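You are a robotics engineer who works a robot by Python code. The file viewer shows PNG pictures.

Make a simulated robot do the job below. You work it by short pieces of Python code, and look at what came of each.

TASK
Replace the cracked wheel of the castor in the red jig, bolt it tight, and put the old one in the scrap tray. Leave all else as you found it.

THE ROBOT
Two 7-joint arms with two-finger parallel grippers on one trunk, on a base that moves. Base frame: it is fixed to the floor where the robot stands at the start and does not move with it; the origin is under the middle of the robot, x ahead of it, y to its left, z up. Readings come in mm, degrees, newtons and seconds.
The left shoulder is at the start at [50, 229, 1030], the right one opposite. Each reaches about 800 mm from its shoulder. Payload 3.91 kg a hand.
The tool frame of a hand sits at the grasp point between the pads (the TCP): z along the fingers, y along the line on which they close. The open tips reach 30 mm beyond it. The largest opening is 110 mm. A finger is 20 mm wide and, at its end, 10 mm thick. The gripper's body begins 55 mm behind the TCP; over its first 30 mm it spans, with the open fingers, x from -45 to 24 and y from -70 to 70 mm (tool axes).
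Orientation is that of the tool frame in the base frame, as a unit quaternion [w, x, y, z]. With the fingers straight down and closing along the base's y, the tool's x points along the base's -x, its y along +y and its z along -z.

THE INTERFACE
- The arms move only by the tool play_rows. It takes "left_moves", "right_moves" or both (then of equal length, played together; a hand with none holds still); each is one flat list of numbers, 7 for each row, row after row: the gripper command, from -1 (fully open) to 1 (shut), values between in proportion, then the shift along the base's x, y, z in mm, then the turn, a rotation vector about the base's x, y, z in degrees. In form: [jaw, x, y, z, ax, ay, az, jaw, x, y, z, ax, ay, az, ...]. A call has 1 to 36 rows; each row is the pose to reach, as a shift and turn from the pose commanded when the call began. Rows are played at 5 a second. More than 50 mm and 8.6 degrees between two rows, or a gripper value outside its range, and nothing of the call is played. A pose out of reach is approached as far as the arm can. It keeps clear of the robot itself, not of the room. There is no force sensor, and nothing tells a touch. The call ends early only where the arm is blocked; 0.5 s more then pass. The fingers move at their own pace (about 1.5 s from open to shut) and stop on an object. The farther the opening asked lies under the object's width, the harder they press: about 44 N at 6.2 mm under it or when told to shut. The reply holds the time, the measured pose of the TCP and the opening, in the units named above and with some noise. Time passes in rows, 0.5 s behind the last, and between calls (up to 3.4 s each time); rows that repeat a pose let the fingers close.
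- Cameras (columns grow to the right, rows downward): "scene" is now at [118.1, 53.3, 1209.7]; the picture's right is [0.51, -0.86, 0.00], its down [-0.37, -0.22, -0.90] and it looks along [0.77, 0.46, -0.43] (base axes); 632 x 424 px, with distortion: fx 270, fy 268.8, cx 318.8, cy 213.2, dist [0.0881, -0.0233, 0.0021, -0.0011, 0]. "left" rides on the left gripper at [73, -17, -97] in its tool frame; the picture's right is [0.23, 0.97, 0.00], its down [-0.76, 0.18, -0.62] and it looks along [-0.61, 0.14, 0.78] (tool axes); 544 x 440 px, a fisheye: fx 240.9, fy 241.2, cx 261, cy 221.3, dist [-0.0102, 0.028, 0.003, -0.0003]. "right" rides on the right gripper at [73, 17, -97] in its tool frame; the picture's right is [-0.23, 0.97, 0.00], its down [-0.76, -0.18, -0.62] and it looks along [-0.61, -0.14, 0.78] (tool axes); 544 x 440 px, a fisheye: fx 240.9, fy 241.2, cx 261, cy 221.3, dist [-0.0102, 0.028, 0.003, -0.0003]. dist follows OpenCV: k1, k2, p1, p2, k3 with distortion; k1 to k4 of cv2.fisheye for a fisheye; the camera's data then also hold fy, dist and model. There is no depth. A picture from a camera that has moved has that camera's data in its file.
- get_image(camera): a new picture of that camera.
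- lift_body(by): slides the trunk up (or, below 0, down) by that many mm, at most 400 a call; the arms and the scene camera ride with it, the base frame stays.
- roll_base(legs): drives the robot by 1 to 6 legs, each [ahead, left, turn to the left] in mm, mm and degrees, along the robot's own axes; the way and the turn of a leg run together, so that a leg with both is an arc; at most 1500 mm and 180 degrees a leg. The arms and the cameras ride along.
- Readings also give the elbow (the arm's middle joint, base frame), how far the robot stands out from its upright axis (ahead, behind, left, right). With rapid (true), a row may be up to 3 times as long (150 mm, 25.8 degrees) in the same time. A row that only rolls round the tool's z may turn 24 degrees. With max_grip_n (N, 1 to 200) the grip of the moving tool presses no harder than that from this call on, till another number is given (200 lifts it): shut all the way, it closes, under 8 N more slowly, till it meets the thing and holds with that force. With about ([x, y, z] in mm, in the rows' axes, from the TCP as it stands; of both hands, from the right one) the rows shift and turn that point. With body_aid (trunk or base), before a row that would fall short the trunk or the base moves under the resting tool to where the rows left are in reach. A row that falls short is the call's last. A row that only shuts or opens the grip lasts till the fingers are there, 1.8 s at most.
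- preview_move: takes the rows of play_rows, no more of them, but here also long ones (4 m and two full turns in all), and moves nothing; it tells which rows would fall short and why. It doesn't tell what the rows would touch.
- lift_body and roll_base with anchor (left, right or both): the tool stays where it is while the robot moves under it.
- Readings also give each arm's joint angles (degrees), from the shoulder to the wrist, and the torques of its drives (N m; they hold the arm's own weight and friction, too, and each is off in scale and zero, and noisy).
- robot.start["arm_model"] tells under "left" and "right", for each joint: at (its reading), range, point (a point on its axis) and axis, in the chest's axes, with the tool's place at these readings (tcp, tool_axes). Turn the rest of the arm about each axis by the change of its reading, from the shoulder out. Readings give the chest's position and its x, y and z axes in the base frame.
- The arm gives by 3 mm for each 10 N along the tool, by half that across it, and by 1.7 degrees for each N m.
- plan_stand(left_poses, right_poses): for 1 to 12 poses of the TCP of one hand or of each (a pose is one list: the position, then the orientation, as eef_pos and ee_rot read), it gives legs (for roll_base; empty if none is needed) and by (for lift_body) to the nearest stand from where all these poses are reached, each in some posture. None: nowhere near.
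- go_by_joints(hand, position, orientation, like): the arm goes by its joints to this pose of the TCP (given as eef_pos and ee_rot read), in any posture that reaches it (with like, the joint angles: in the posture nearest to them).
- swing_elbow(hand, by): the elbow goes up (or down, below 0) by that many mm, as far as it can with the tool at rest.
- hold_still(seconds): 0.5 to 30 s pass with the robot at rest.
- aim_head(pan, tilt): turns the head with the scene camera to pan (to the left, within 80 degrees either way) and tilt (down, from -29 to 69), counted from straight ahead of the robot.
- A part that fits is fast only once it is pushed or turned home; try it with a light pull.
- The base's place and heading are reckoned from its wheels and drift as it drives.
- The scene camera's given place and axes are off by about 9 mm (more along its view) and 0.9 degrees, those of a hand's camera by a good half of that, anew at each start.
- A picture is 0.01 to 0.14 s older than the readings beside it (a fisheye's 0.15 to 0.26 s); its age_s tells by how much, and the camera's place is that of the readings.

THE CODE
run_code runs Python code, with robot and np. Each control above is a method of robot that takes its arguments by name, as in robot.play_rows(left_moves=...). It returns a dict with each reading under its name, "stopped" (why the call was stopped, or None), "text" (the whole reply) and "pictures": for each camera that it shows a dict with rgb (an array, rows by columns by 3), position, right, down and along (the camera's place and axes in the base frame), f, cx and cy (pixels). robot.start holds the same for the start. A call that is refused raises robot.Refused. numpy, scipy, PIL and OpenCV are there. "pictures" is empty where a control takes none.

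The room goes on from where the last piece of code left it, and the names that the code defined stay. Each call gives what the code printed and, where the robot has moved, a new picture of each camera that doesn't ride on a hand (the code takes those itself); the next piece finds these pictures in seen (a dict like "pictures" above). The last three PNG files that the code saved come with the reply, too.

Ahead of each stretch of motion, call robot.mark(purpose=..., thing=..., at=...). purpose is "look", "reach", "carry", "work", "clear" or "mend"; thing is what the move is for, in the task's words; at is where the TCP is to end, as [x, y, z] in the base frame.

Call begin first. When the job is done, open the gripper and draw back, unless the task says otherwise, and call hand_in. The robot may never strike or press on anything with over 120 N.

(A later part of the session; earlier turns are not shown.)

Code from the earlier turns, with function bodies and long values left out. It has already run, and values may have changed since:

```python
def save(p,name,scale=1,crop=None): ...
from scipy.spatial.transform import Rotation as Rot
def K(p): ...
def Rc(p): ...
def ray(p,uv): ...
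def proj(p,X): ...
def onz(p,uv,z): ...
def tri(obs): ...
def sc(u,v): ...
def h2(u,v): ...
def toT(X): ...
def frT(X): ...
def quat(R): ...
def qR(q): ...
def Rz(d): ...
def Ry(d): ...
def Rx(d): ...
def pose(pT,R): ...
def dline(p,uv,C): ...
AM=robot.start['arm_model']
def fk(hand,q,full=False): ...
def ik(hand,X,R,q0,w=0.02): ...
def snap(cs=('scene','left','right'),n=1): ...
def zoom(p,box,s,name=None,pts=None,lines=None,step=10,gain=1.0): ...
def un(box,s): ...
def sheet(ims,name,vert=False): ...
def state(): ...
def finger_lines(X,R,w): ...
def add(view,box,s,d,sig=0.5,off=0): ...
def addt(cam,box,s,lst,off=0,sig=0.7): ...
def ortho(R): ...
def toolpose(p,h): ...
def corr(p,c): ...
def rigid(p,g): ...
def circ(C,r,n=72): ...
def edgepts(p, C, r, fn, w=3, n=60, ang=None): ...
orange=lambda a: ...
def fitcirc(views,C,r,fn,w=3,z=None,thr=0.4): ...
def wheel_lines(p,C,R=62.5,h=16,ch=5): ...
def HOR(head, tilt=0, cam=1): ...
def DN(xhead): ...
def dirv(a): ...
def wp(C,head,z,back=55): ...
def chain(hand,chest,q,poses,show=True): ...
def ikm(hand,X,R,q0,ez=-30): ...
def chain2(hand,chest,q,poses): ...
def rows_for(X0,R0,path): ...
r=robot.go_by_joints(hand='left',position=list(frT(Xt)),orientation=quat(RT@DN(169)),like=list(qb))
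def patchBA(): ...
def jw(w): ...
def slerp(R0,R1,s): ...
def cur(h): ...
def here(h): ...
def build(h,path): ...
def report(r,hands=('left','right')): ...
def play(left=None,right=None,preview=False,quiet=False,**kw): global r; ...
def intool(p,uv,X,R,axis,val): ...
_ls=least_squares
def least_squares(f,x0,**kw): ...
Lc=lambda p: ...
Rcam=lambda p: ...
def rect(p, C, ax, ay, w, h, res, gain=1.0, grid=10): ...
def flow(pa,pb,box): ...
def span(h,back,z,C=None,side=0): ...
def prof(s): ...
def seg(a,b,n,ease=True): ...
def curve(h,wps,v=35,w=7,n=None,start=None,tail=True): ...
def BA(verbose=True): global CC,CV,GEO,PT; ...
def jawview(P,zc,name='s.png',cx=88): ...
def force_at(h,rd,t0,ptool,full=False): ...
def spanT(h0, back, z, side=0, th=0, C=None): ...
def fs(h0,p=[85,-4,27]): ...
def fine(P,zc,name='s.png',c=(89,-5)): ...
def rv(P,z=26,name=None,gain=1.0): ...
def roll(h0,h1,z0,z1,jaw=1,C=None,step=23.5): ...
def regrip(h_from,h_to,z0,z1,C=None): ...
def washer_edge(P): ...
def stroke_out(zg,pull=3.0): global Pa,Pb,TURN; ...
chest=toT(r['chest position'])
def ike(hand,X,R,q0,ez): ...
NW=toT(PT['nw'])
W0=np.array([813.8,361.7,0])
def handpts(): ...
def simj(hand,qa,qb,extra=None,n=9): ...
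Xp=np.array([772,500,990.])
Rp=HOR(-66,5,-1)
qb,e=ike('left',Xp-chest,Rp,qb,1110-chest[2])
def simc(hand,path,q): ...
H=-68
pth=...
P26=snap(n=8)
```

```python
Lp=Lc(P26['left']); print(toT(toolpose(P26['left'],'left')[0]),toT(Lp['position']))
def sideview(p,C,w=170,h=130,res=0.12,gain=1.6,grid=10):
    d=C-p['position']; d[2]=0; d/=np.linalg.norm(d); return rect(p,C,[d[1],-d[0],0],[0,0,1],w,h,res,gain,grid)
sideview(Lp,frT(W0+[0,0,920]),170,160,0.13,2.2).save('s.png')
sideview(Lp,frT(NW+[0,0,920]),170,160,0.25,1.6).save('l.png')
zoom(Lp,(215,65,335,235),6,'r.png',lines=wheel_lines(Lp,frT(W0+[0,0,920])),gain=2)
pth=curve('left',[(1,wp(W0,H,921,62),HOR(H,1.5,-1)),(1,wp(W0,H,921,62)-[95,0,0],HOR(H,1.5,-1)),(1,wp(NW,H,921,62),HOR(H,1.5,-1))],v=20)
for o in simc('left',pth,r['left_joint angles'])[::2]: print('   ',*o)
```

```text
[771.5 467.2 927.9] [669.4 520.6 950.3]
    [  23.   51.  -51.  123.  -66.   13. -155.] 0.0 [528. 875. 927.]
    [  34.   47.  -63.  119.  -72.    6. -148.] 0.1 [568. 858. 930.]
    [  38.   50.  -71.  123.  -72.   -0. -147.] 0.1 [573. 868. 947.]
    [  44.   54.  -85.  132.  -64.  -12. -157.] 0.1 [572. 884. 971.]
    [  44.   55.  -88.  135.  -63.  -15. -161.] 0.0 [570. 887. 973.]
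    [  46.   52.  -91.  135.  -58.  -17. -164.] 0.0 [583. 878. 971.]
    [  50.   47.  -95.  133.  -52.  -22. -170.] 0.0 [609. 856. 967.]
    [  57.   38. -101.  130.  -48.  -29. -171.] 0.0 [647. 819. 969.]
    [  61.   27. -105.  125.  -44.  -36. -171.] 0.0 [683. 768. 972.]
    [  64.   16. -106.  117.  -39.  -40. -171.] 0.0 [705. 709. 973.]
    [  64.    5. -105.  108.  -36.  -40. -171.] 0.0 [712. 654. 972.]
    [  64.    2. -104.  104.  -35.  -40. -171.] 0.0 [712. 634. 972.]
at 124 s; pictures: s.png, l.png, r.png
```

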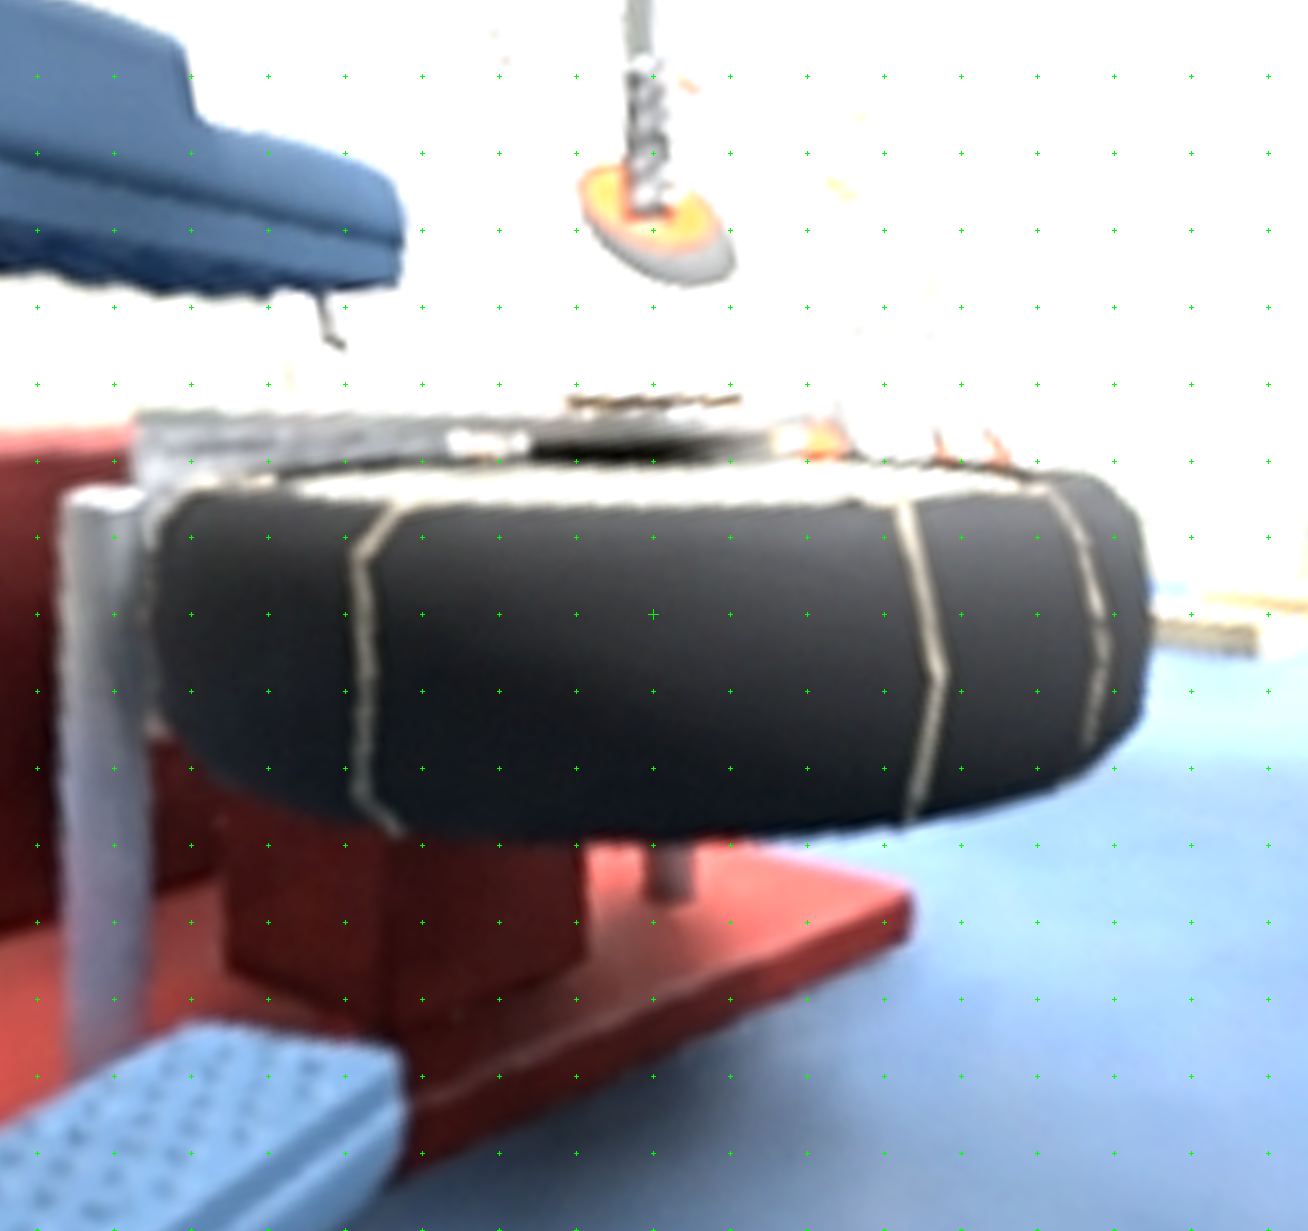

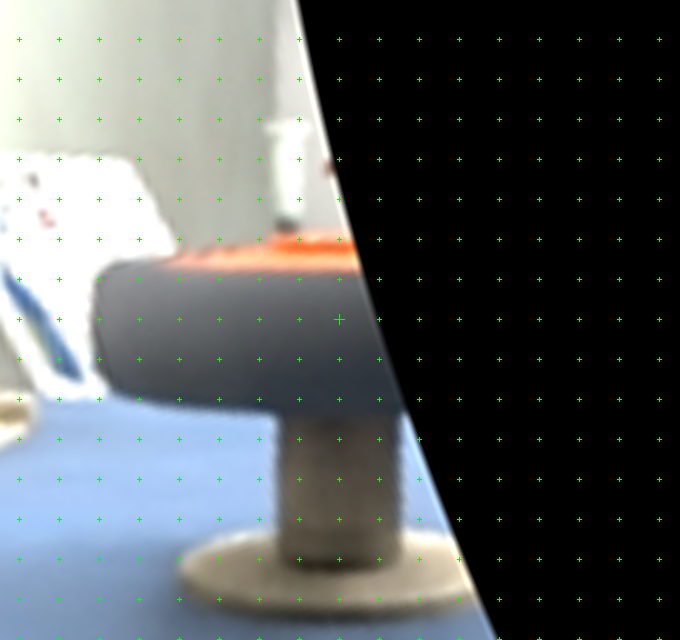

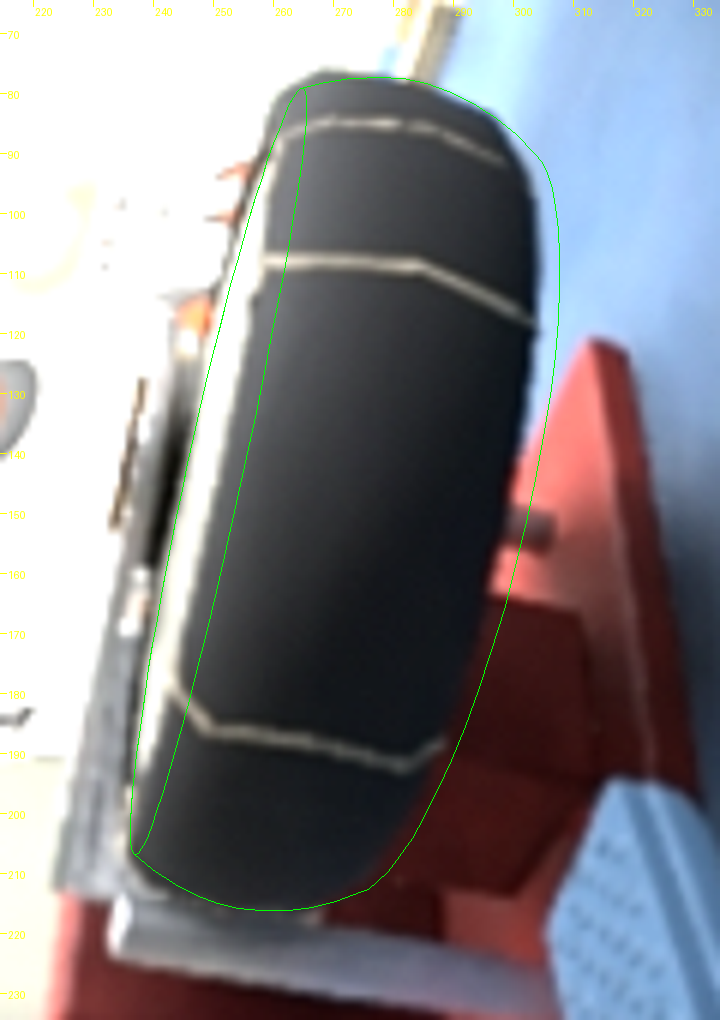

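```python
ZW=921.0; RW=HOR(H,0.7,-1); RG=62
tl0=np.array(r['left_joint torques'])
play(curve('left',[(jw(52),wp(W0,H,ZW+1.5,88),HOR(H,1.3,-1)),(jw(46),wp(W0,H,ZW,RG),RW)],v=16))
ta=np.array(r['left_joint torques'])
play([(1,wp(W0,H,ZW,RG),RW)]*2,max_grip_n=40)
with np.printoptions(precision=2): print(force_at('left',r,ta,[0,0,15],True)[0])
P27=snap(n=6); save(P27['left'],'l.png',2); zoom(P27['right'],(150,30,360,230),5,'r.png')
```

```text
left t 125.7 at [789.89 420.21 920.8 ] dev [-0.69  1.03 -0.2 ] rdev [-0.12  0.27 -0.06] w 46.9 
   q [32.0, 45.9, -60.7, 119.3, -72.1, 7.2, -148.1] tq [8.68, 1.84, 4.63, 3.99, -0.1, -0.67, 0.07] elbow [563. 857. 920.]
left t 126.4 at [789.99 420.19 920.7 ] dev [-0.59  1.   -0.3 ] rdev [-0.12  0.27 -0.06] w 36.5 
   q [32.0, 45.8, -60.7, 119.3, -72.1, 7.3, -148.1] tq [8.42, 1.65, 5.17, 4.4, 0.03, -0.62, 0.04] elbow [564. 855. 922.]
[ 0.79  3.67 -1.64 -1.37 -0.57 -1.19]
at 126 s; pictures: scene, l.png, r.png
```

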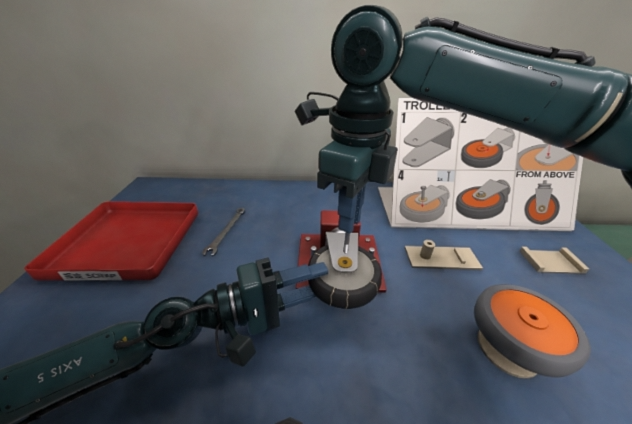

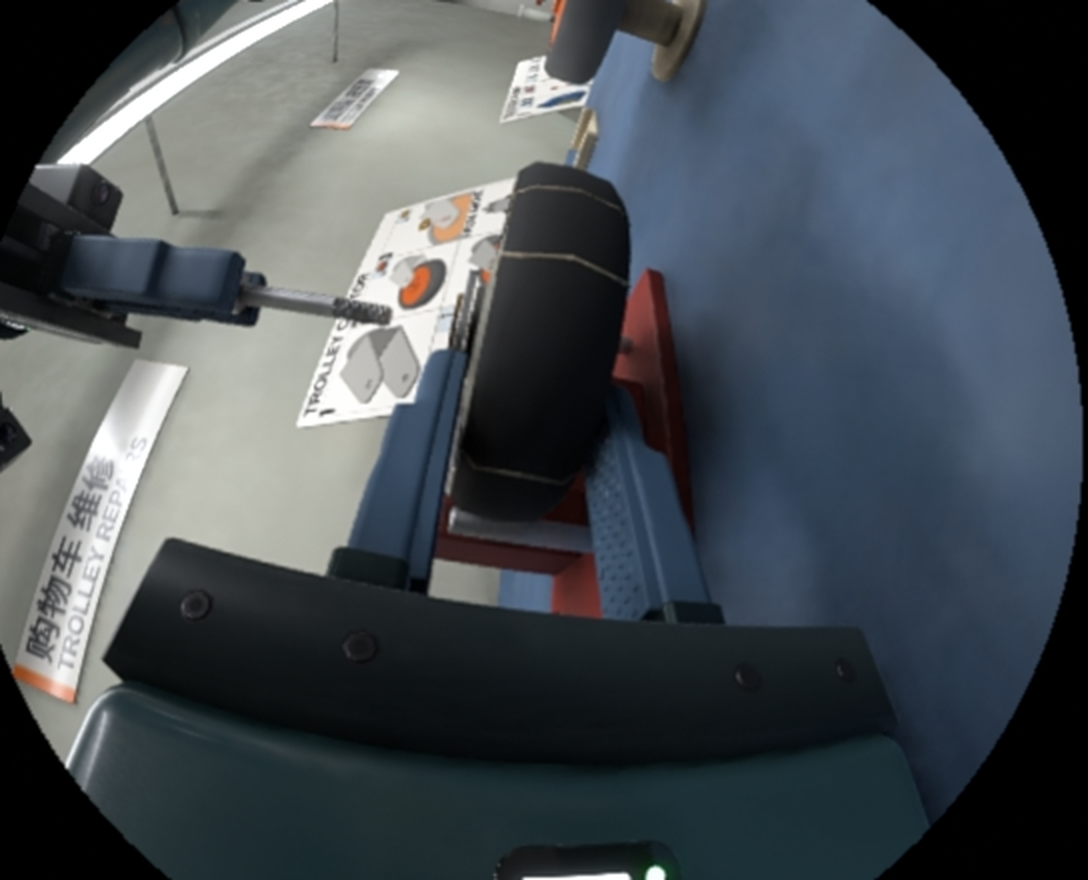

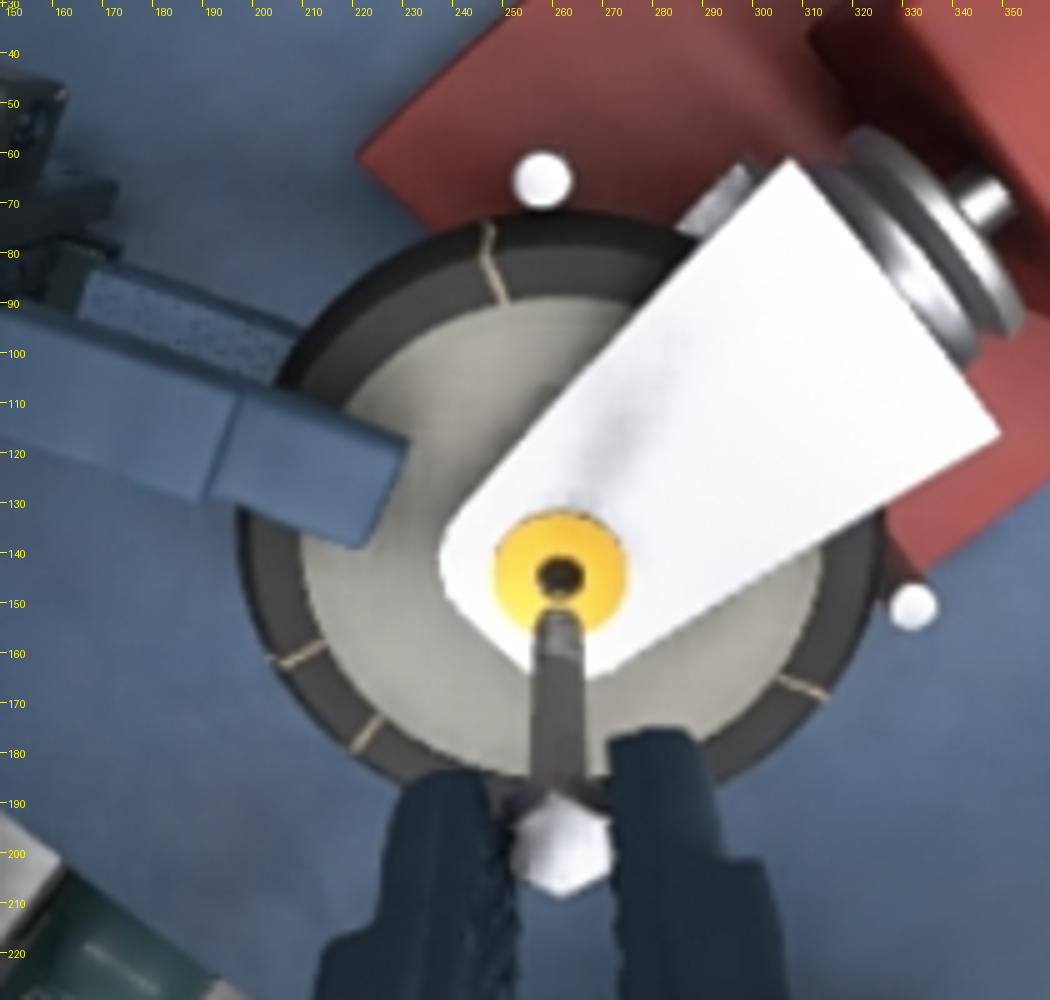

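```python
play([(1,wp(W0,H,ZW,RG),RW)]*2)
print(force_at('left',r,ta,[0,0,15]))
P27=snap(n=6); zoom(P27['left'],(200,70,360,290),5,'l.png',gain=2)
```

```text
left t 126.9 at [789.89 420.21 920.7 ] dev [-0.69  1.03 -0.3 ] rdev [-0.12  0.27 -0.06] w 36.5 
   q [32.0, 45.8, -60.7, 119.3, -72.1, 7.2, -148.1] tq [8.97, 2.27, 5.17, 4.46, 0.02, -0.56, 0.01] elbow [564. 855. 922.]
(array([-2.4,  3.1,  1.1]), array([-0.5,  0.2, -0.9,  0.5, -1. , -0.6,  1.5]))
at 127 s; pictures: scene, l.png
```

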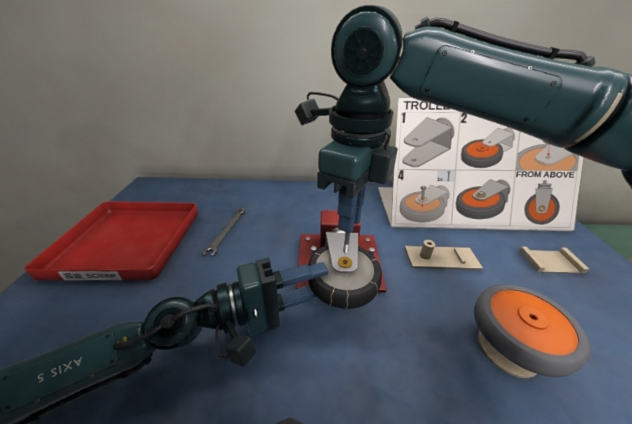

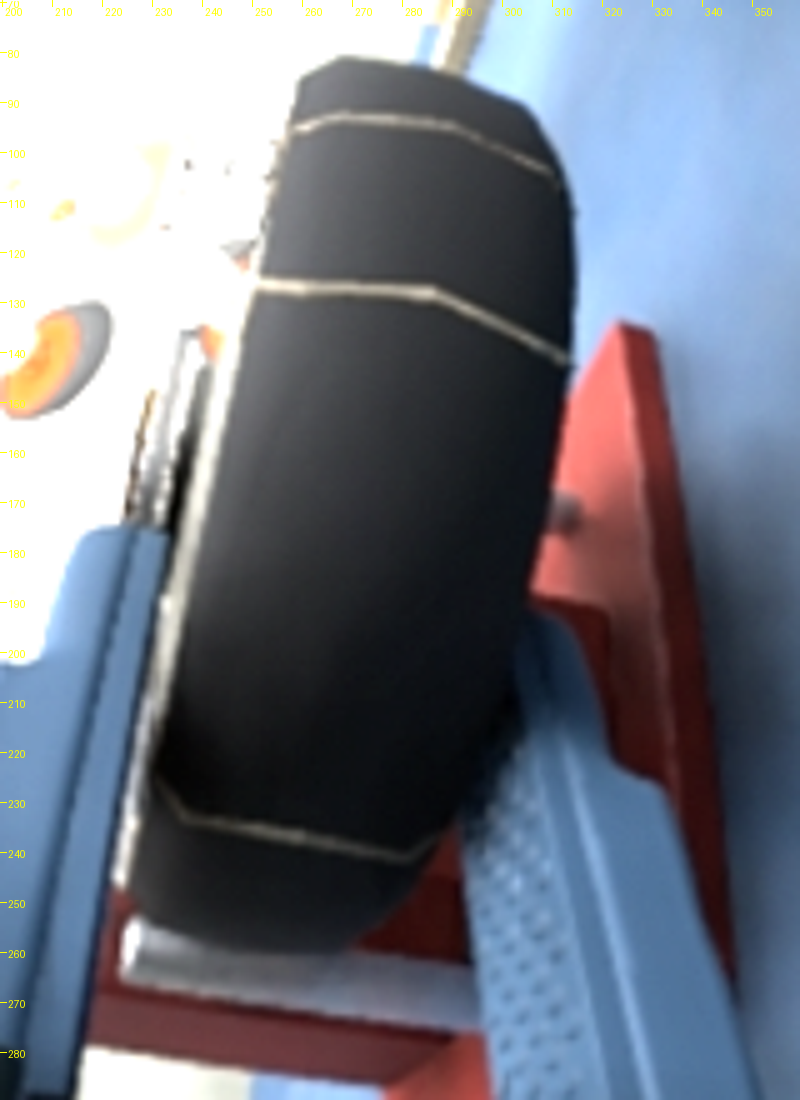

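```python
robot.mark(purpose='work',thing='cracked wheel',at=list(frT(wp(W0,H,ZW,RG)-[92,0,0])))
G0=wp(W0,H,ZW+.6,RG)
play([(1,G0-[d,0,0],RW) for d in (1,4,9,16,24,33,42,51,60,68,74,77,78)])
print(force_at('left',r,ta,[0,0,62]))
P28=snap(n=6); save(P28['left'],'l.png',2); zoom(P28['right'],(120,30,360,260),4,'r.png')
```

```text
left t 130.6 at [712.34 419.82 921.1 ] dev [-0.24  0.63 -0.5 ] rdev [0.29 0.22 0.04] w 36.5 
   q [44.8, 54.7, -86.5, 132.9, -66.2, -13.1, -155.0] tq [8.22, 0.88, 5.09, 5.59, -0.33, -0.78, 0.02] elbow [574. 887. 972.]
(array([-1.6,  1. ,  3.1]), array([ 1.6,  0.6,  0.7, -0.1,  0.5,  0.5,  1.3]))
at 131 s; pictures: scene, l.png, r.png
```

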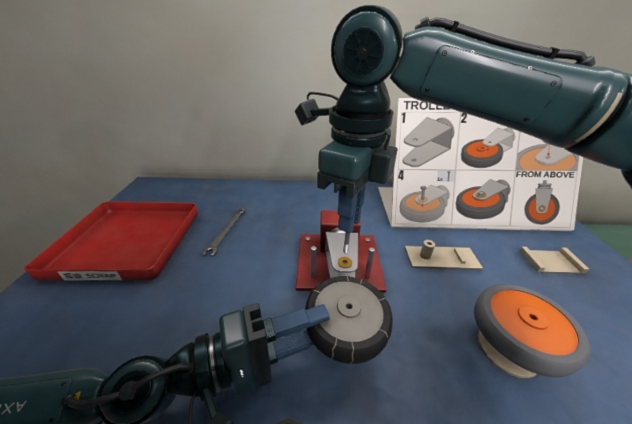

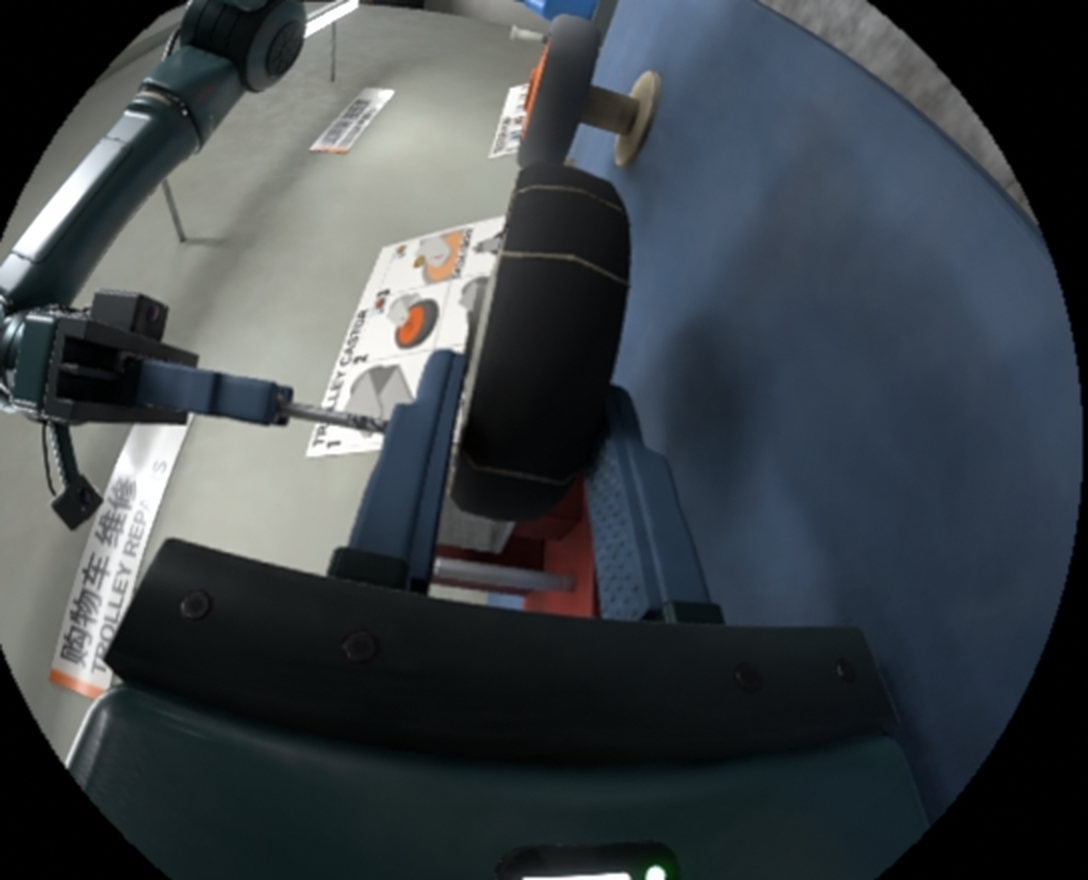

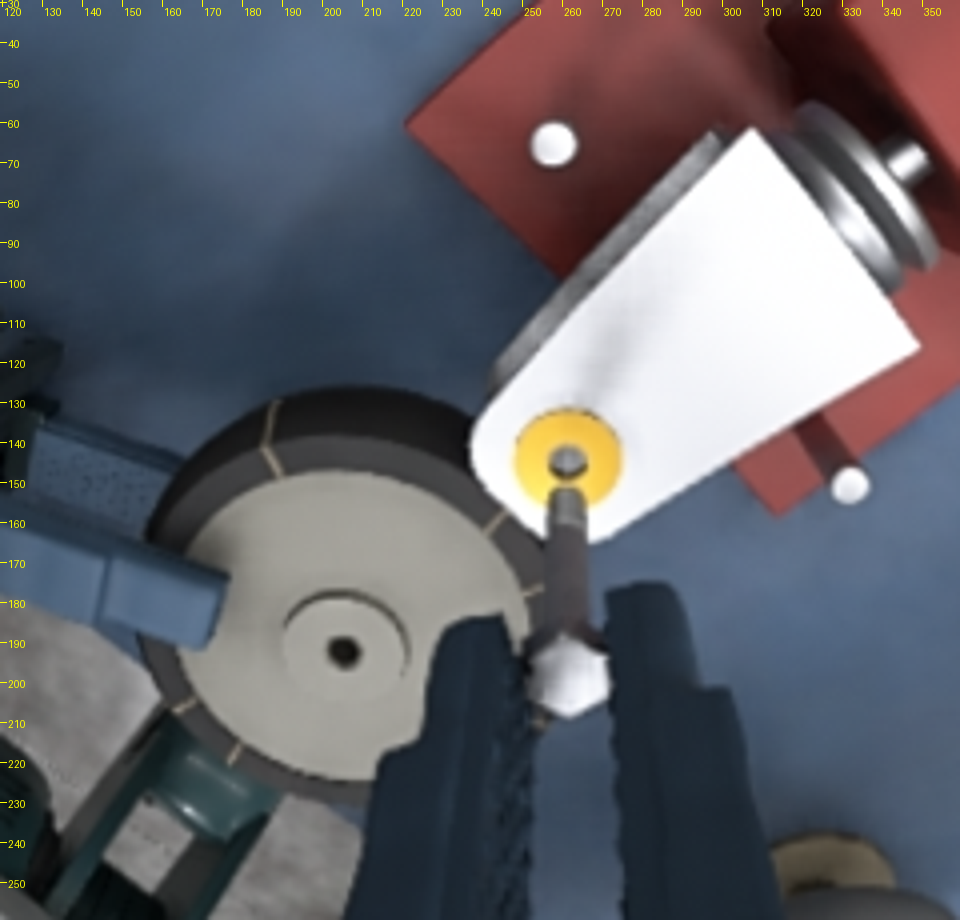

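```python
HT=-20; RTY=HOR(HT,45,-1); T0=np.array([960,823,0.])
pth=curve('left',[(1,G0+[-92,8,2],RW),(1,[712,500,955],HOR(-64,6,-1)),(1,[790,640,1000],HOR(-45,22,-1)),(1,T0+[-25,-20,1005],HOR(HT-3,42,-1)),(1,T0+[0,0,957],RTY)],v=36,w=7)
play(pth,preview=True)
for o,p in zip(simc('left',pth,r['left_joint angles']),pth):
    c=p[1]+p[2]@[0,0,62]; low=c[2]-62.5*abs(p[2][2,2])-19*abs(p[2][2,1]); print(*o,'wheel',c.round(),round(low))
```

```text
19 rows left hand would fall short: row 6, 7, 8, 9, 10, 11, 12, 13, 14, 15, 16, 17, 18, 19 (row 6: joint 4, 7 at its end (1 is at the shoulder); short by 4.0 mm and 1.0 degrees; another posture of the arm reaches the last pose; with body_aid the robot looks for a place from which the rows are in reach)
[  42.   56.  -86.  135.  -70.  -13. -154.] 0.0 [563. 890. 973.] wheel [723. 367. 922.] 902
[  43.   61.  -86.  137.  -68.  -13. -154.] 0.0 [552. 905. 991.] wheel [724. 387. 928.] 906
[  44.   69.  -81.  140.  -68.   -9. -148.] 0.0 [ 527.  926. 1021.] wheel [732. 421. 941.] 917
[  43.   77.  -76.  142.  -71.   -6. -141.] 0.1 [ 500.  941. 1049.] wheel [743. 455. 951.] 925
[  48.   83.  -76.  143.  -63.   -4. -141.] 1.3 [ 480.  949. 1078.] wheel [759. 488. 960.] 930
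[  71.   88.  -95.  143.  -39.   -1. -159.] 2.4 [ 461.  953. 1102.] wheel [778. 520. 968.] 934
[  75.   92.  -92.  141.  -93.    6. -100.] 1.4 [ 445.  954. 1109.] wheel [799. 552. 974.] 938
[ 77.  93. -89. 138. -92.  12. -97.] 0.0 [ 438.  955. 1112.] wheel [821. 584. 977.] 937
[ 79.  94. -88. 134. -88.  17. -97.] 0.0 [ 436.  955. 1113.] wheel [842. 616. 976.] 933
[ 80.  93. -86. 129. -85.  22. -99.] 0.0 [ 441.  955. 1113.] wheel [865. 648. 974.] 929
[ 82.  91. -85. 123. -83.  28. -99.] 0.0 [ 452.  954. 1112.] wheel [891. 681. 972.] 924
[ 83.  88. -84. 116. -83.  33. -98.] 0.0 [ 467.  953. 1111.] wheel [917. 713. 970.] 920
[ 84.  85. -83. 109. -84.  38. -97.] 0.0 [ 484.  951. 1110.] wheel [941. 743. 968.] 915
[ 86.  81. -83. 103. -85.  43. -95.] 0.0 [ 503.  947. 1110.] wheel [963. 769. 965.] 911
[ 87.  78. -83.  97. -87.  47. -94.] 0.0 [ 521.  942. 1110.] wheel [981. 789. 961.] 905
[ 85.  76. -84.  94. -88.  45. -95.] 0.0 [ 531.  939. 1107.] wheel [992. 800. 940.] 883
[ 84.  74. -85.  91. -88.  44. -95.] 0.0 [ 538.  937. 1103.] wheel [998. 806. 922.] 864
[ 83.  74. -85.  91. -88.  43. -95.] 0.0 [ 540.  936. 1102.] wheel [1001.  808.  915.] 857
[ 83.  74. -85.  90. -88.  43. -95.] 0.0 [ 541.  936. 1102.] wheel [1001.  808.  913.] 856
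at 131 s; pictures: scene
```

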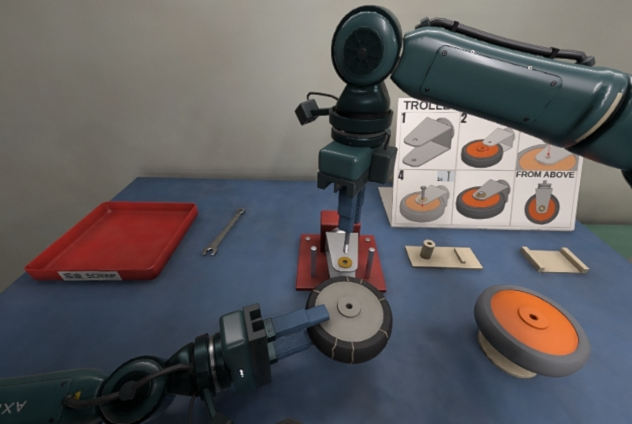

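```python
def wc(c,R): return (1,np.array(c,float)-R@[0,0,62],R)
pth=curve('left',[wc([724,366,922.5],RW),wc([745,440,935],HOR(-69,3,-1)),wc([830,545,955],HOR(-62,14,-1)),wc([930,700,965],HOR(-38,33,-1)),(1,T0+[-12,-10,985],HOR(HT-2,44,-1)),(1,T0+[0,0,957],RTY)],v=36,w=7)
play(pth,preview=True)
for o,p in zip(simc('left',pth,r['left_joint angles']),pth):
    c=p[1]+p[2]@[0,0,62]; low=c[2]-62.5*abs(p[2][2,2])-19*abs(p[2][2,1]); print(*o,'wheel',c.round(),round(low),round(np.hypot(c[0]-800,c[1]-378)))
```

```text
18 rows every row is in reach
[  43.   56.  -86.  134.  -69.  -14. -154.] 0.0 [565. 889. 973.] wheel [724. 366. 922.] 903 77
[  39.   60.  -80.  135.  -78.   -9. -144.] 0.2 [546. 903. 981.] wheel [727. 386. 926.] 906 73
[  59.   68.  -98.  135. -110.  -15. -105.] 0.3 [ 547.  925. 1041.] wheel [739. 424. 932.] 910 77
[  71.   74. -107.  134. -125.  -16.  -85.] 0.2 [ 533.  936. 1073.] wheel [754. 456. 938.] 914 91
[  84.   77. -116.  132. -137.  -15.  -68.] 0.1 [ 521.  942. 1095.] wheel [777. 485. 943.] 916 109
[ 100.   78. -127.  129. -150.  -16.  -49.] 0.1 [ 514.  944. 1114.] wheel [802. 512. 949.] 919 134
[ 115.   78. -139.  125. -162.  -17.  -33.] 0.1 [ 509.  945. 1131.] wheel [827. 541. 954.] 921 165
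[ 124.   78. -146.  123. -163.  -15.  -28.] 9.5 [ 506.  945. 1140.] wheel [850. 573. 958.] 921 201
[ 126.   79. -146.  121. -163.  -12.  -25.] 24.7 [ 503.  946. 1141.] wheel [873. 606. 962.] 921 240
[ 127.   79. -146.  118. -163.   -8.  -23.] 38.8 [ 502.  946. 1142.] wheel [894. 641. 966.] 921 279
[ 128.   78. -146.  115. -163.   -4.  -21.] 50.8 [ 504.  945. 1144.] wheel [915. 676. 967.] 919 319
[ 127.   77. -146.  112. -163.   -0.  -19.] 60.1 [ 509.  944. 1148.] wheel [937. 711. 964.] 913 360
[ 122.   79. -126.  103.  -73.   33. -105.] 0.4 [ 505.  945. 1142.] wheel [960. 749. 958.] 904 404
[ 122.   75. -127.   97.  -75.   35. -101.] 0.0 [ 522.  940. 1152.] wheel [981. 783. 948.] 892 444
[ 121.   72. -128.   93.  -76.   35.  -97.] 0.0 [ 535.  935. 1158.] wheel [993. 800. 938.] 880 464
[ 118.   71. -129.   91.  -76.   33.  -98.] 0.0 [ 543.  932. 1157.] wheel [999. 806. 922.] 864 472
[ 118.   70. -129.   91.  -76.   32.  -97.] 0.0 [ 546.  931. 1156.] wheel [1001.  808.  915.] 857 474
[ 117.   70. -129.   90.  -76.   32.  -97.] 0.0 [ 547.  931. 1156.] wheel [1001.  808.  913.] 856 475
at 131 s; pictures: scene
```

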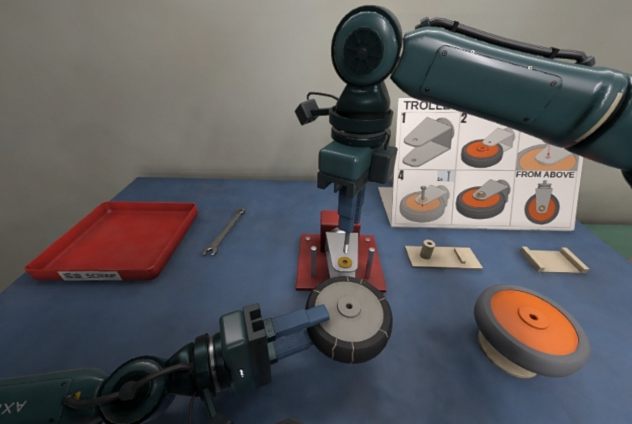

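```python
pth=curve('left',[wc([724,366,922.5],RW),wc([750,440,932],HOR(-64,3,-1)),wc([845,535,952],HOR(-50,14,-1)),wc([940,700,965],HOR(-31,33,-1)),(1,T0+[-10,-10,985],HOR(HT-1,44,-1)),(1,T0+[0,0,957],RTY)],v=36,w=7)
play(pth,preview=True)
for o,p in zip(simc('left',pth,r['left_joint angles']),pth):
    c=p[1]+p[2]@[0,0,62]; low=c[2]-62.5*abs(p[2][2,2])-19*abs(p[2][2,1]); print(*o,'wheel',c.round(),round(low),round(np.hypot(c[0]-800,c[1]-378)),round(np.hypot(c[0]-858,c[1]-414)))
```

```text
18 rows every row is in reach
[  43.   56.  -86.  134.  -69.  -14. -154.] 0.0 [565. 889. 973.] wheel [724. 366. 922.] 903 77 142
[  41.   60.  -83.  136.  -72.  -12. -150.] 0.0 [549. 903. 985.] wheel [729. 387. 925.] 905 71 132
[  46.   68.  -86.  136.  -93.  -13. -124.] 0.3 [ 531.  925. 1021.] wheel [744. 427. 930.] 908 75 115
[  48.   74.  -85.  137.  -96.  -11. -117.] 0.1 [ 515.  936. 1044.] wheel [763. 458. 935.] 910 88 104
[  53.   77.  -84.  136.  -83.   -8. -124.] 0.2 [ 507.  942. 1061.] wheel [792. 485. 941.] 913 107 97
[  69.   79.  -95.  134.  -62.   -6. -138.] 0.4 [ 508.  944. 1083.] wheel [822. 511. 947.] 917 135 104
[  95.   80. -117.  132.  -43.   -5. -150.] 0.4 [ 508.  946. 1109.] wheel [849. 540. 953.] 918 169 127
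[ 125.   78. -145.  130.  -32.   -4. -154.] 0.2 [ 508.  944. 1144.] wheel [871. 572. 957.] 919 207 159
[ 128.   78. -146.  125.  -12.   -2. -171.] 13.7 [ 504.  945. 1145.] wheel [891. 606. 962.] 920 245 195
[ 135.   80. -146.  123.  -92.   13.  -87.] 0.9 [ 491.  948. 1145.] wheel [909. 641. 965.] 920 285 233
[ 137.   80. -145.  118.  -88.   19.  -88.] 0.0 [ 492.  947. 1150.] wheel [928. 676. 966.] 918 325 272
[ 137.   78. -144.  112.  -84.   24.  -90.] 0.0 [ 499.  945. 1158.] wheel [946. 711. 964.] 913 364 310
[ 135.   75. -143.  105.  -77.   27.  -95.] 0.0 [ 511.  940. 1167.] wheel [966. 750. 958.] 904 407 353
[ 133.   71. -142.   97.  -73.   30.  -98.] 0.0 [ 527.  934. 1176.] wheel [984. 784. 948.] 892 446 391
[ 130.   69. -142.   93.  -71.   31.  -98.] 0.0 [ 539.  929. 1180.] wheel [994. 800. 938.] 881 465 410
[ 127.   68. -141.   91.  -70.   29. -100.] 0.0 [ 547.  926. 1178.] wheel [999. 806. 922.] 865 472 417
[ 126.   67. -141.   91.  -69.   28. -100.] 0.0 [ 550.  925. 1177.] wheel [1001.  808.  915.] 857 474 419
[ 126.   67. -141.   90.  -69.   28. -100.] 0.0 [ 551.  925. 1177.] wheel [1001.  808.  913.] 856 475 419
at 131 s; pictures: scene
```

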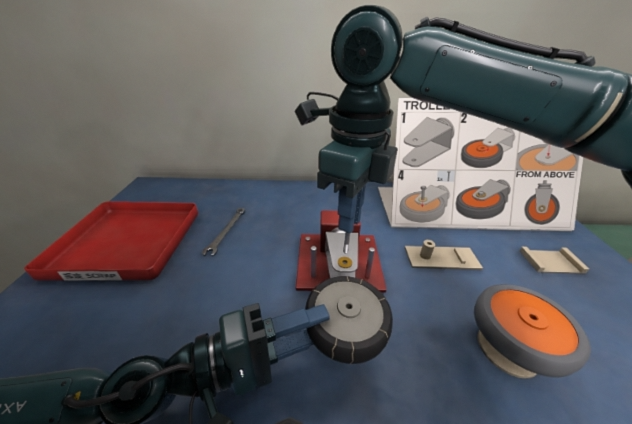

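```python
from scipy.interpolate import PchipInterpolator
def ikj(hand,X,R,q0,j5=None,free_head=False,ez=None):
    rg=np.array(AM[hand]['range'],float); q0=np.clip(np.array(q0,float),rg[:,0]+1.1,rg[:,1]-1.1)
    def f(q):
        x,r_,pts,_=fk(hand,q,True); e=Rot.from_matrix(r_@R.T).as_rotvec()*200
        if free_head: e[2]*=0.01
        return np.r_[x-X,e,0 if j5 is None else 0.3*(q[4]-j5),0 if ez is None else 0.1*(pts[3][2]+chest[2]-ez)]
    return _ls(f,q0,bounds=(rg[:,0]+1,rg[:,1]-1),max_nfev=100).x
def jpath(hand,qs,end,jaws,v=36,w=7,tail=True):
    # rows along a smooth joint path; model bias blended out so that it starts and ends on the commanded poses
    qs=np.array(qs,float); T=np.r_[0,np.cumsum(np.linalg.norm(np.diff(qs,axis=0)*[1,1,.7,1,.4,.6,.3],axis=1))]
    f=PchipInterpolator(T,qs); tt=np.linspace(0,T[-1],200); PS=[fk(hand,q) for q in f(tt)]
    X0,R0=cur(hand); dX0=X0-(PS[0][0]+chest); dR0=Rot.from_matrix(R0@PS[0][1].T).as_rotvec(); dX1=end[1]-(PS[-1][0]+chest); dR1=Rot.from_matrix(end[2]@PS[-1][1].T).as_rotvec()
    d=[max(np.linalg.norm(PS[i+1][0]-PS[i][0])/v,np.degrees(Rot.from_matrix(PS[i+1][1]@PS[i][1].T).magnitude())/w) for i in range(199)]; S=np.r_[0,np.cumsum(d)]
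    head=[.35,.75]; tl=[.75,.45,.18,.04] if tail else [.7,.35]; m=max(int(np.ceil(S[-1]-sum(head)-sum(tl))),0); st=np.cumsum(head+[1]*m+tl); st/=st[-1]; out=[]
    for s in st:
        X,R=fk(hand,f(np.interp(s*S[-1],S,tt)))
        out.append((jaws[0]+s*(jaws[1]-jaws[0]),X+chest+(1-s)*dX0+s*dX1,Rot.from_rotvec((1-s)*dR0+s*dR1).as_matrix()@R))
    return out
def head(R): return np.degrees(np.arctan2(R[1,2],R[0,2]))
q0=np.array(r['left_joint angles'])
qa=ikj('left',wc([724,366,922.5],RW)[1]-chest,RW,q0,ez=973)
Rb=HOR(-60,7,-1); qb=ikj('left',wc([772,468,940],Rb)[1]-chest,Rb,qa,j5=-75,ez=1020,free_head=True)
Rc_=HOR(-38,30,-1); qc=ikj('left',wc([925,680,965],Rc_)[1]-chest,Rc_,[65,80,-70,118,-90,25,-105],ez=1070)
Rd=HOR(HT-1,44,-1); qd=ikj('left',T0+[-10,-10,985]-chest,Rd,qc,ez=1085)
qe=ikj('left',T0+[0,0,957]-chest,RTY,qd,ez=1075)
print(np.array([q0,qa,qb,qc,qd,qe]))
pth=jpath('left',[q0,qa,qb,qc,qd,qe],(1,T0+[0,0,957],RTY),(1,1))
play(pth,preview=True)
for o,p in zip(simc('left',pth,r['left_joint angles']),pth):
    c=p[1]+p[2]@[0,0,62]; low=c[2]-62.5*abs(p[2][2,2])-19*abs(p[2][2,1]); W=handpts()@p[2].T+p[1]; print(*o,'wheel',c.round(),round(low),round(np.hypot(c[0]-800,c[1]-378)),round(np.hypot(c[0]-858,c[1]-414)),W[W[:,2].argmin()].round())
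```

```text
[[  44.8   54.7  -86.5  132.9  -66.2  -13.1 -155. ]
 [  42.5   55.9  -86.1  134.4  -68.7  -13.4 -154.4]
 [  24.1   73.   -55.   137.4  -75.    -0.6 -137.5]
 [  34.4   80.3  -33.6  115.   -84.9   35.3 -103.6]
 [  69.4   74.3  -64.    94.2  -92.6   50.5  -93.3]
 [  65.9   72.2  -63.3   90.4  -93.6   48.7  -95. ]]
19 rows every row is in reach
[  41.   56.  -85.  134.  -71.  -13. -152.] 0.0 [563. 888. 969.] wheel [725. 365. 920.] 901 76 142 [722. 491. 851.]
[  38.   60.  -83.  135.  -75.  -13. -147.] 0.1 [543. 903. 979.] wheel [726. 390. 911.] 890 75 134 [715. 516. 844.]
[  38.   66.  -80.  136.  -79.  -12. -140.] 0.1 [ 525.  920. 1002.] wheel [743. 423. 915.] 892 72 115 [725. 550. 850.]
[  40.   72.  -77.  137.  -83.  -10. -131.] 0.1 [ 512.  932. 1026.] wheel [761. 452. 926.] 901 83 104 [739. 580. 866.]
[  47.   76.  -77.  137.  -94.   -5. -115.] 0.4 [ 505.  941. 1052.] wheel [779. 475. 943.] 916 99 99 [697. 572. 889.]
[  33.   77.  -56.  134.  -72.    6. -134.] 0.6 [ 491.  942. 1047.] wheel [804. 500. 945.] 913 122 102 [718. 599. 900.]
[  38.   79.  -56.  131.  -74.   10. -127.] 0.1 [ 490.  945. 1059.] wheel [829. 528. 944.] 909 153 118 [737. 625. 909.]
[  41.   80.  -55.  128.  -76.   15. -121.] 0.0 [ 489.  947. 1068.] wheel [853. 558. 945.] 906 187 144 [819. 588. 916.]
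[  44.   81.  -54.  124.  -78.   20. -116.] 0.0 [ 487.  948. 1075.] wheel [874. 589. 948.] 906 224 176 [838. 618. 922.]
[  46.   82.  -53.  121.  -80.   24. -111.] 0.0 [ 486.  949. 1081.] wheel [894. 621. 953.] 908 261 210 [855. 648. 929.]
[  49.   83.  -52.  118.  -81.   29. -107.] 0.0 [ 485.  949. 1085.] wheel [913. 655. 959.] 913 299 247 [870. 679. 937.]
[  51.   83.  -51.  114.  -83.   33. -104.] 0.0 [ 485.  950. 1088.] wheel [930. 689. 966.] 918 337 284 [897. 726. 946.]
[  53.   81.  -51.  109.  -85.   39. -100.] 0.0 [ 492.  948. 1086.] wheel [947. 723. 967.] 917 375 322 [909. 758. 950.]
[ 56.  78. -51. 104. -89.  47. -96.] 0.0 [ 508.  944. 1079.] wheel [962. 752. 958.] 904 408 354 [921. 785. 945.]
[ 59.  74. -52.  97. -94.  53. -94.] 0.0 [ 528.  938. 1072.] wheel [981. 782. 946.] 889 442 388 [937. 811. 937.]
[ 60.  72. -53.  93. -96.  53. -94.] 0.0 [ 537.  934. 1068.] wheel [996. 802. 935.] 878 467 411 [943. 811. 928.]
[ 59.  71. -53.  91. -96.  52. -95.] 0.0 [ 540.  932. 1063.] wheel [999. 806. 920.] 863 472 417 [947. 815. 913.]
[ 59.  71. -53.  91. -96.  52. -95.] 0.0 [ 541.  932. 1062.] wheel [1001.  808.  914.] 857 474 419 [948. 816. 907.]
[ 58.  71. -54.  90. -96.  52. -95.] 0.0 [ 541.  931. 1061.] wheel [1001.  808.  913.] 856 475 419 [955. 835. 906.]
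at 131 s; pictures: scene
```

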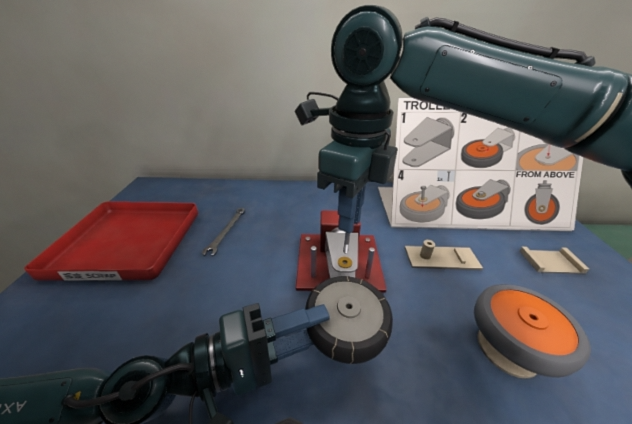

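```python
zmin=[923,927,934,941,946,949,951,953,955,957,960]
p2=[]
for i,p in enumerate(pth):
    c=p[1]+p[2]@[0,0,62]; dz=max(0,zmin[i]-c[2]) if i<len(zmin) else 0
    p2.append((1,p[1]+[0,0,dz],p[2]))
p2=[wc([731,362.5,922],RW)]+p2
ok=True
for o,p in zip(simc('left',p2,r['left_joint angles']),p2):
    c=p[1]+p[2]@[0,0,62]; W=handpts()@p[2].T+p[1]; print(*o,c.round(),W[:,2].min().round()); ok&=(o[1]<2 and W[:,2].min()>851.5)
if ok:
    robot.mark(purpose='carry',thing='cracked wheel',at=list(frT(T0+[0,0,953])))
    play(p2)
    P29=snap(n=4); save(P29['left'],'l.png',2); zoom(P29['scene'],(0,110,260,300),5,'s.png',gain=1.4)
```

```text
[  43.   55.  -86.  133.  -68.  -13. -154.] 0.0 [570. 886. 972.] [731. 362. 922.] 853.0
[  42.   56.  -86.  134.  -70.  -13. -154.] 0.0 [564. 889. 971.] [725. 365. 923.] 854.0
[  42.   61.  -86.  137.  -67.  -14. -153.] 0.0 [549. 906. 990.] [726. 390. 927.] 859.0
[  42.   68.  -82.  139.  -68.  -12. -147.] 0.0 [ 529.  923. 1013.] [743. 423. 934.] 870.0
[  41.   73.  -76.  139.  -73.   -9. -139.] 0.1 [ 512.  934. 1033.] [761. 452. 941.] 881.0
[  46.   76.  -76.  137.  -91.   -5. -117.] 0.6 [ 504.  941. 1053.] [779. 475. 946.] 892.0
[  36.   78.  -59.  134.  -72.    5. -133.] 0.5 [ 492.  943. 1052.] [804. 500. 949.] 904.0
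[  41.   80.  -58.  131.  -74.   11. -126.] 0.1 [ 490.  946. 1064.] [829. 528. 951.] 916.0
[  44.   81.  -57.  128.  -76.   16. -120.] 0.0 [ 489.  947. 1073.] [853. 558. 953.] 924.0
[  47.   82.  -56.  125.  -78.   20. -115.] 0.0 [ 487.  948. 1079.] [874. 589. 955.] 929.0
[  49.   82.  -55.  121.  -79.   25. -111.] 0.0 [ 486.  949. 1083.] [894. 621. 957.] 933.0
[  51.   83.  -54.  118.  -81.   28. -107.] 0.0 [ 485.  950. 1087.] [913. 655. 960.] 938.0
[  53.   83.  -53.  114.  -82.   32. -104.] 0.0 [ 485.  950. 1089.] [930. 689. 966.] 946.0
[  55.   82.  -53.  109.  -85.   38. -100.] 0.0 [ 492.  948. 1088.] [947. 723. 967.] 950.0
[ 58.  78. -53. 104. -89.  46. -96.] 0.0 [ 508.  944. 1082.] [962. 752. 958.] 945.0
[ 61.  74. -54.  97. -93.  52. -94.] 0.0 [ 527.  938. 1075.] [981. 782. 946.] 937.0
[ 61.  72. -55.  93. -95.  53. -94.] 0.0 [ 537.  934. 1070.] [996. 802. 935.] 928.0
[ 60.  72. -55.  91. -95.  52. -95.] 0.0 [ 540.  933. 1066.] [999. 806. 920.] 913.0
[ 60.  71. -55.  91. -96.  51. -95.] 0.0 [ 541.  932. 1065.] [1001.  808.  914.] 907.0
[ 60.  71. -55.  90. -96.  51. -95.] 0.0 [ 541.  932. 1064.] [1001.  808.  913.] 906.0
left t 135.0 at [957.22 821.78 955.9 ] dev [-2.78 -1.22 -1.1 ] rdev [-0.12 -0.03 -0.19] w 36.5 
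   q [52.1, 69.4, -44.5, 91.0, -98.3, 54.5, -95.7] tq [11.3, 6.1, 7.97, 1.82, -0.12, -1.34, 0.07] elbow [ 540.  931. 1048.]
at 135 s; pictures: scene, l.png, s.png
```

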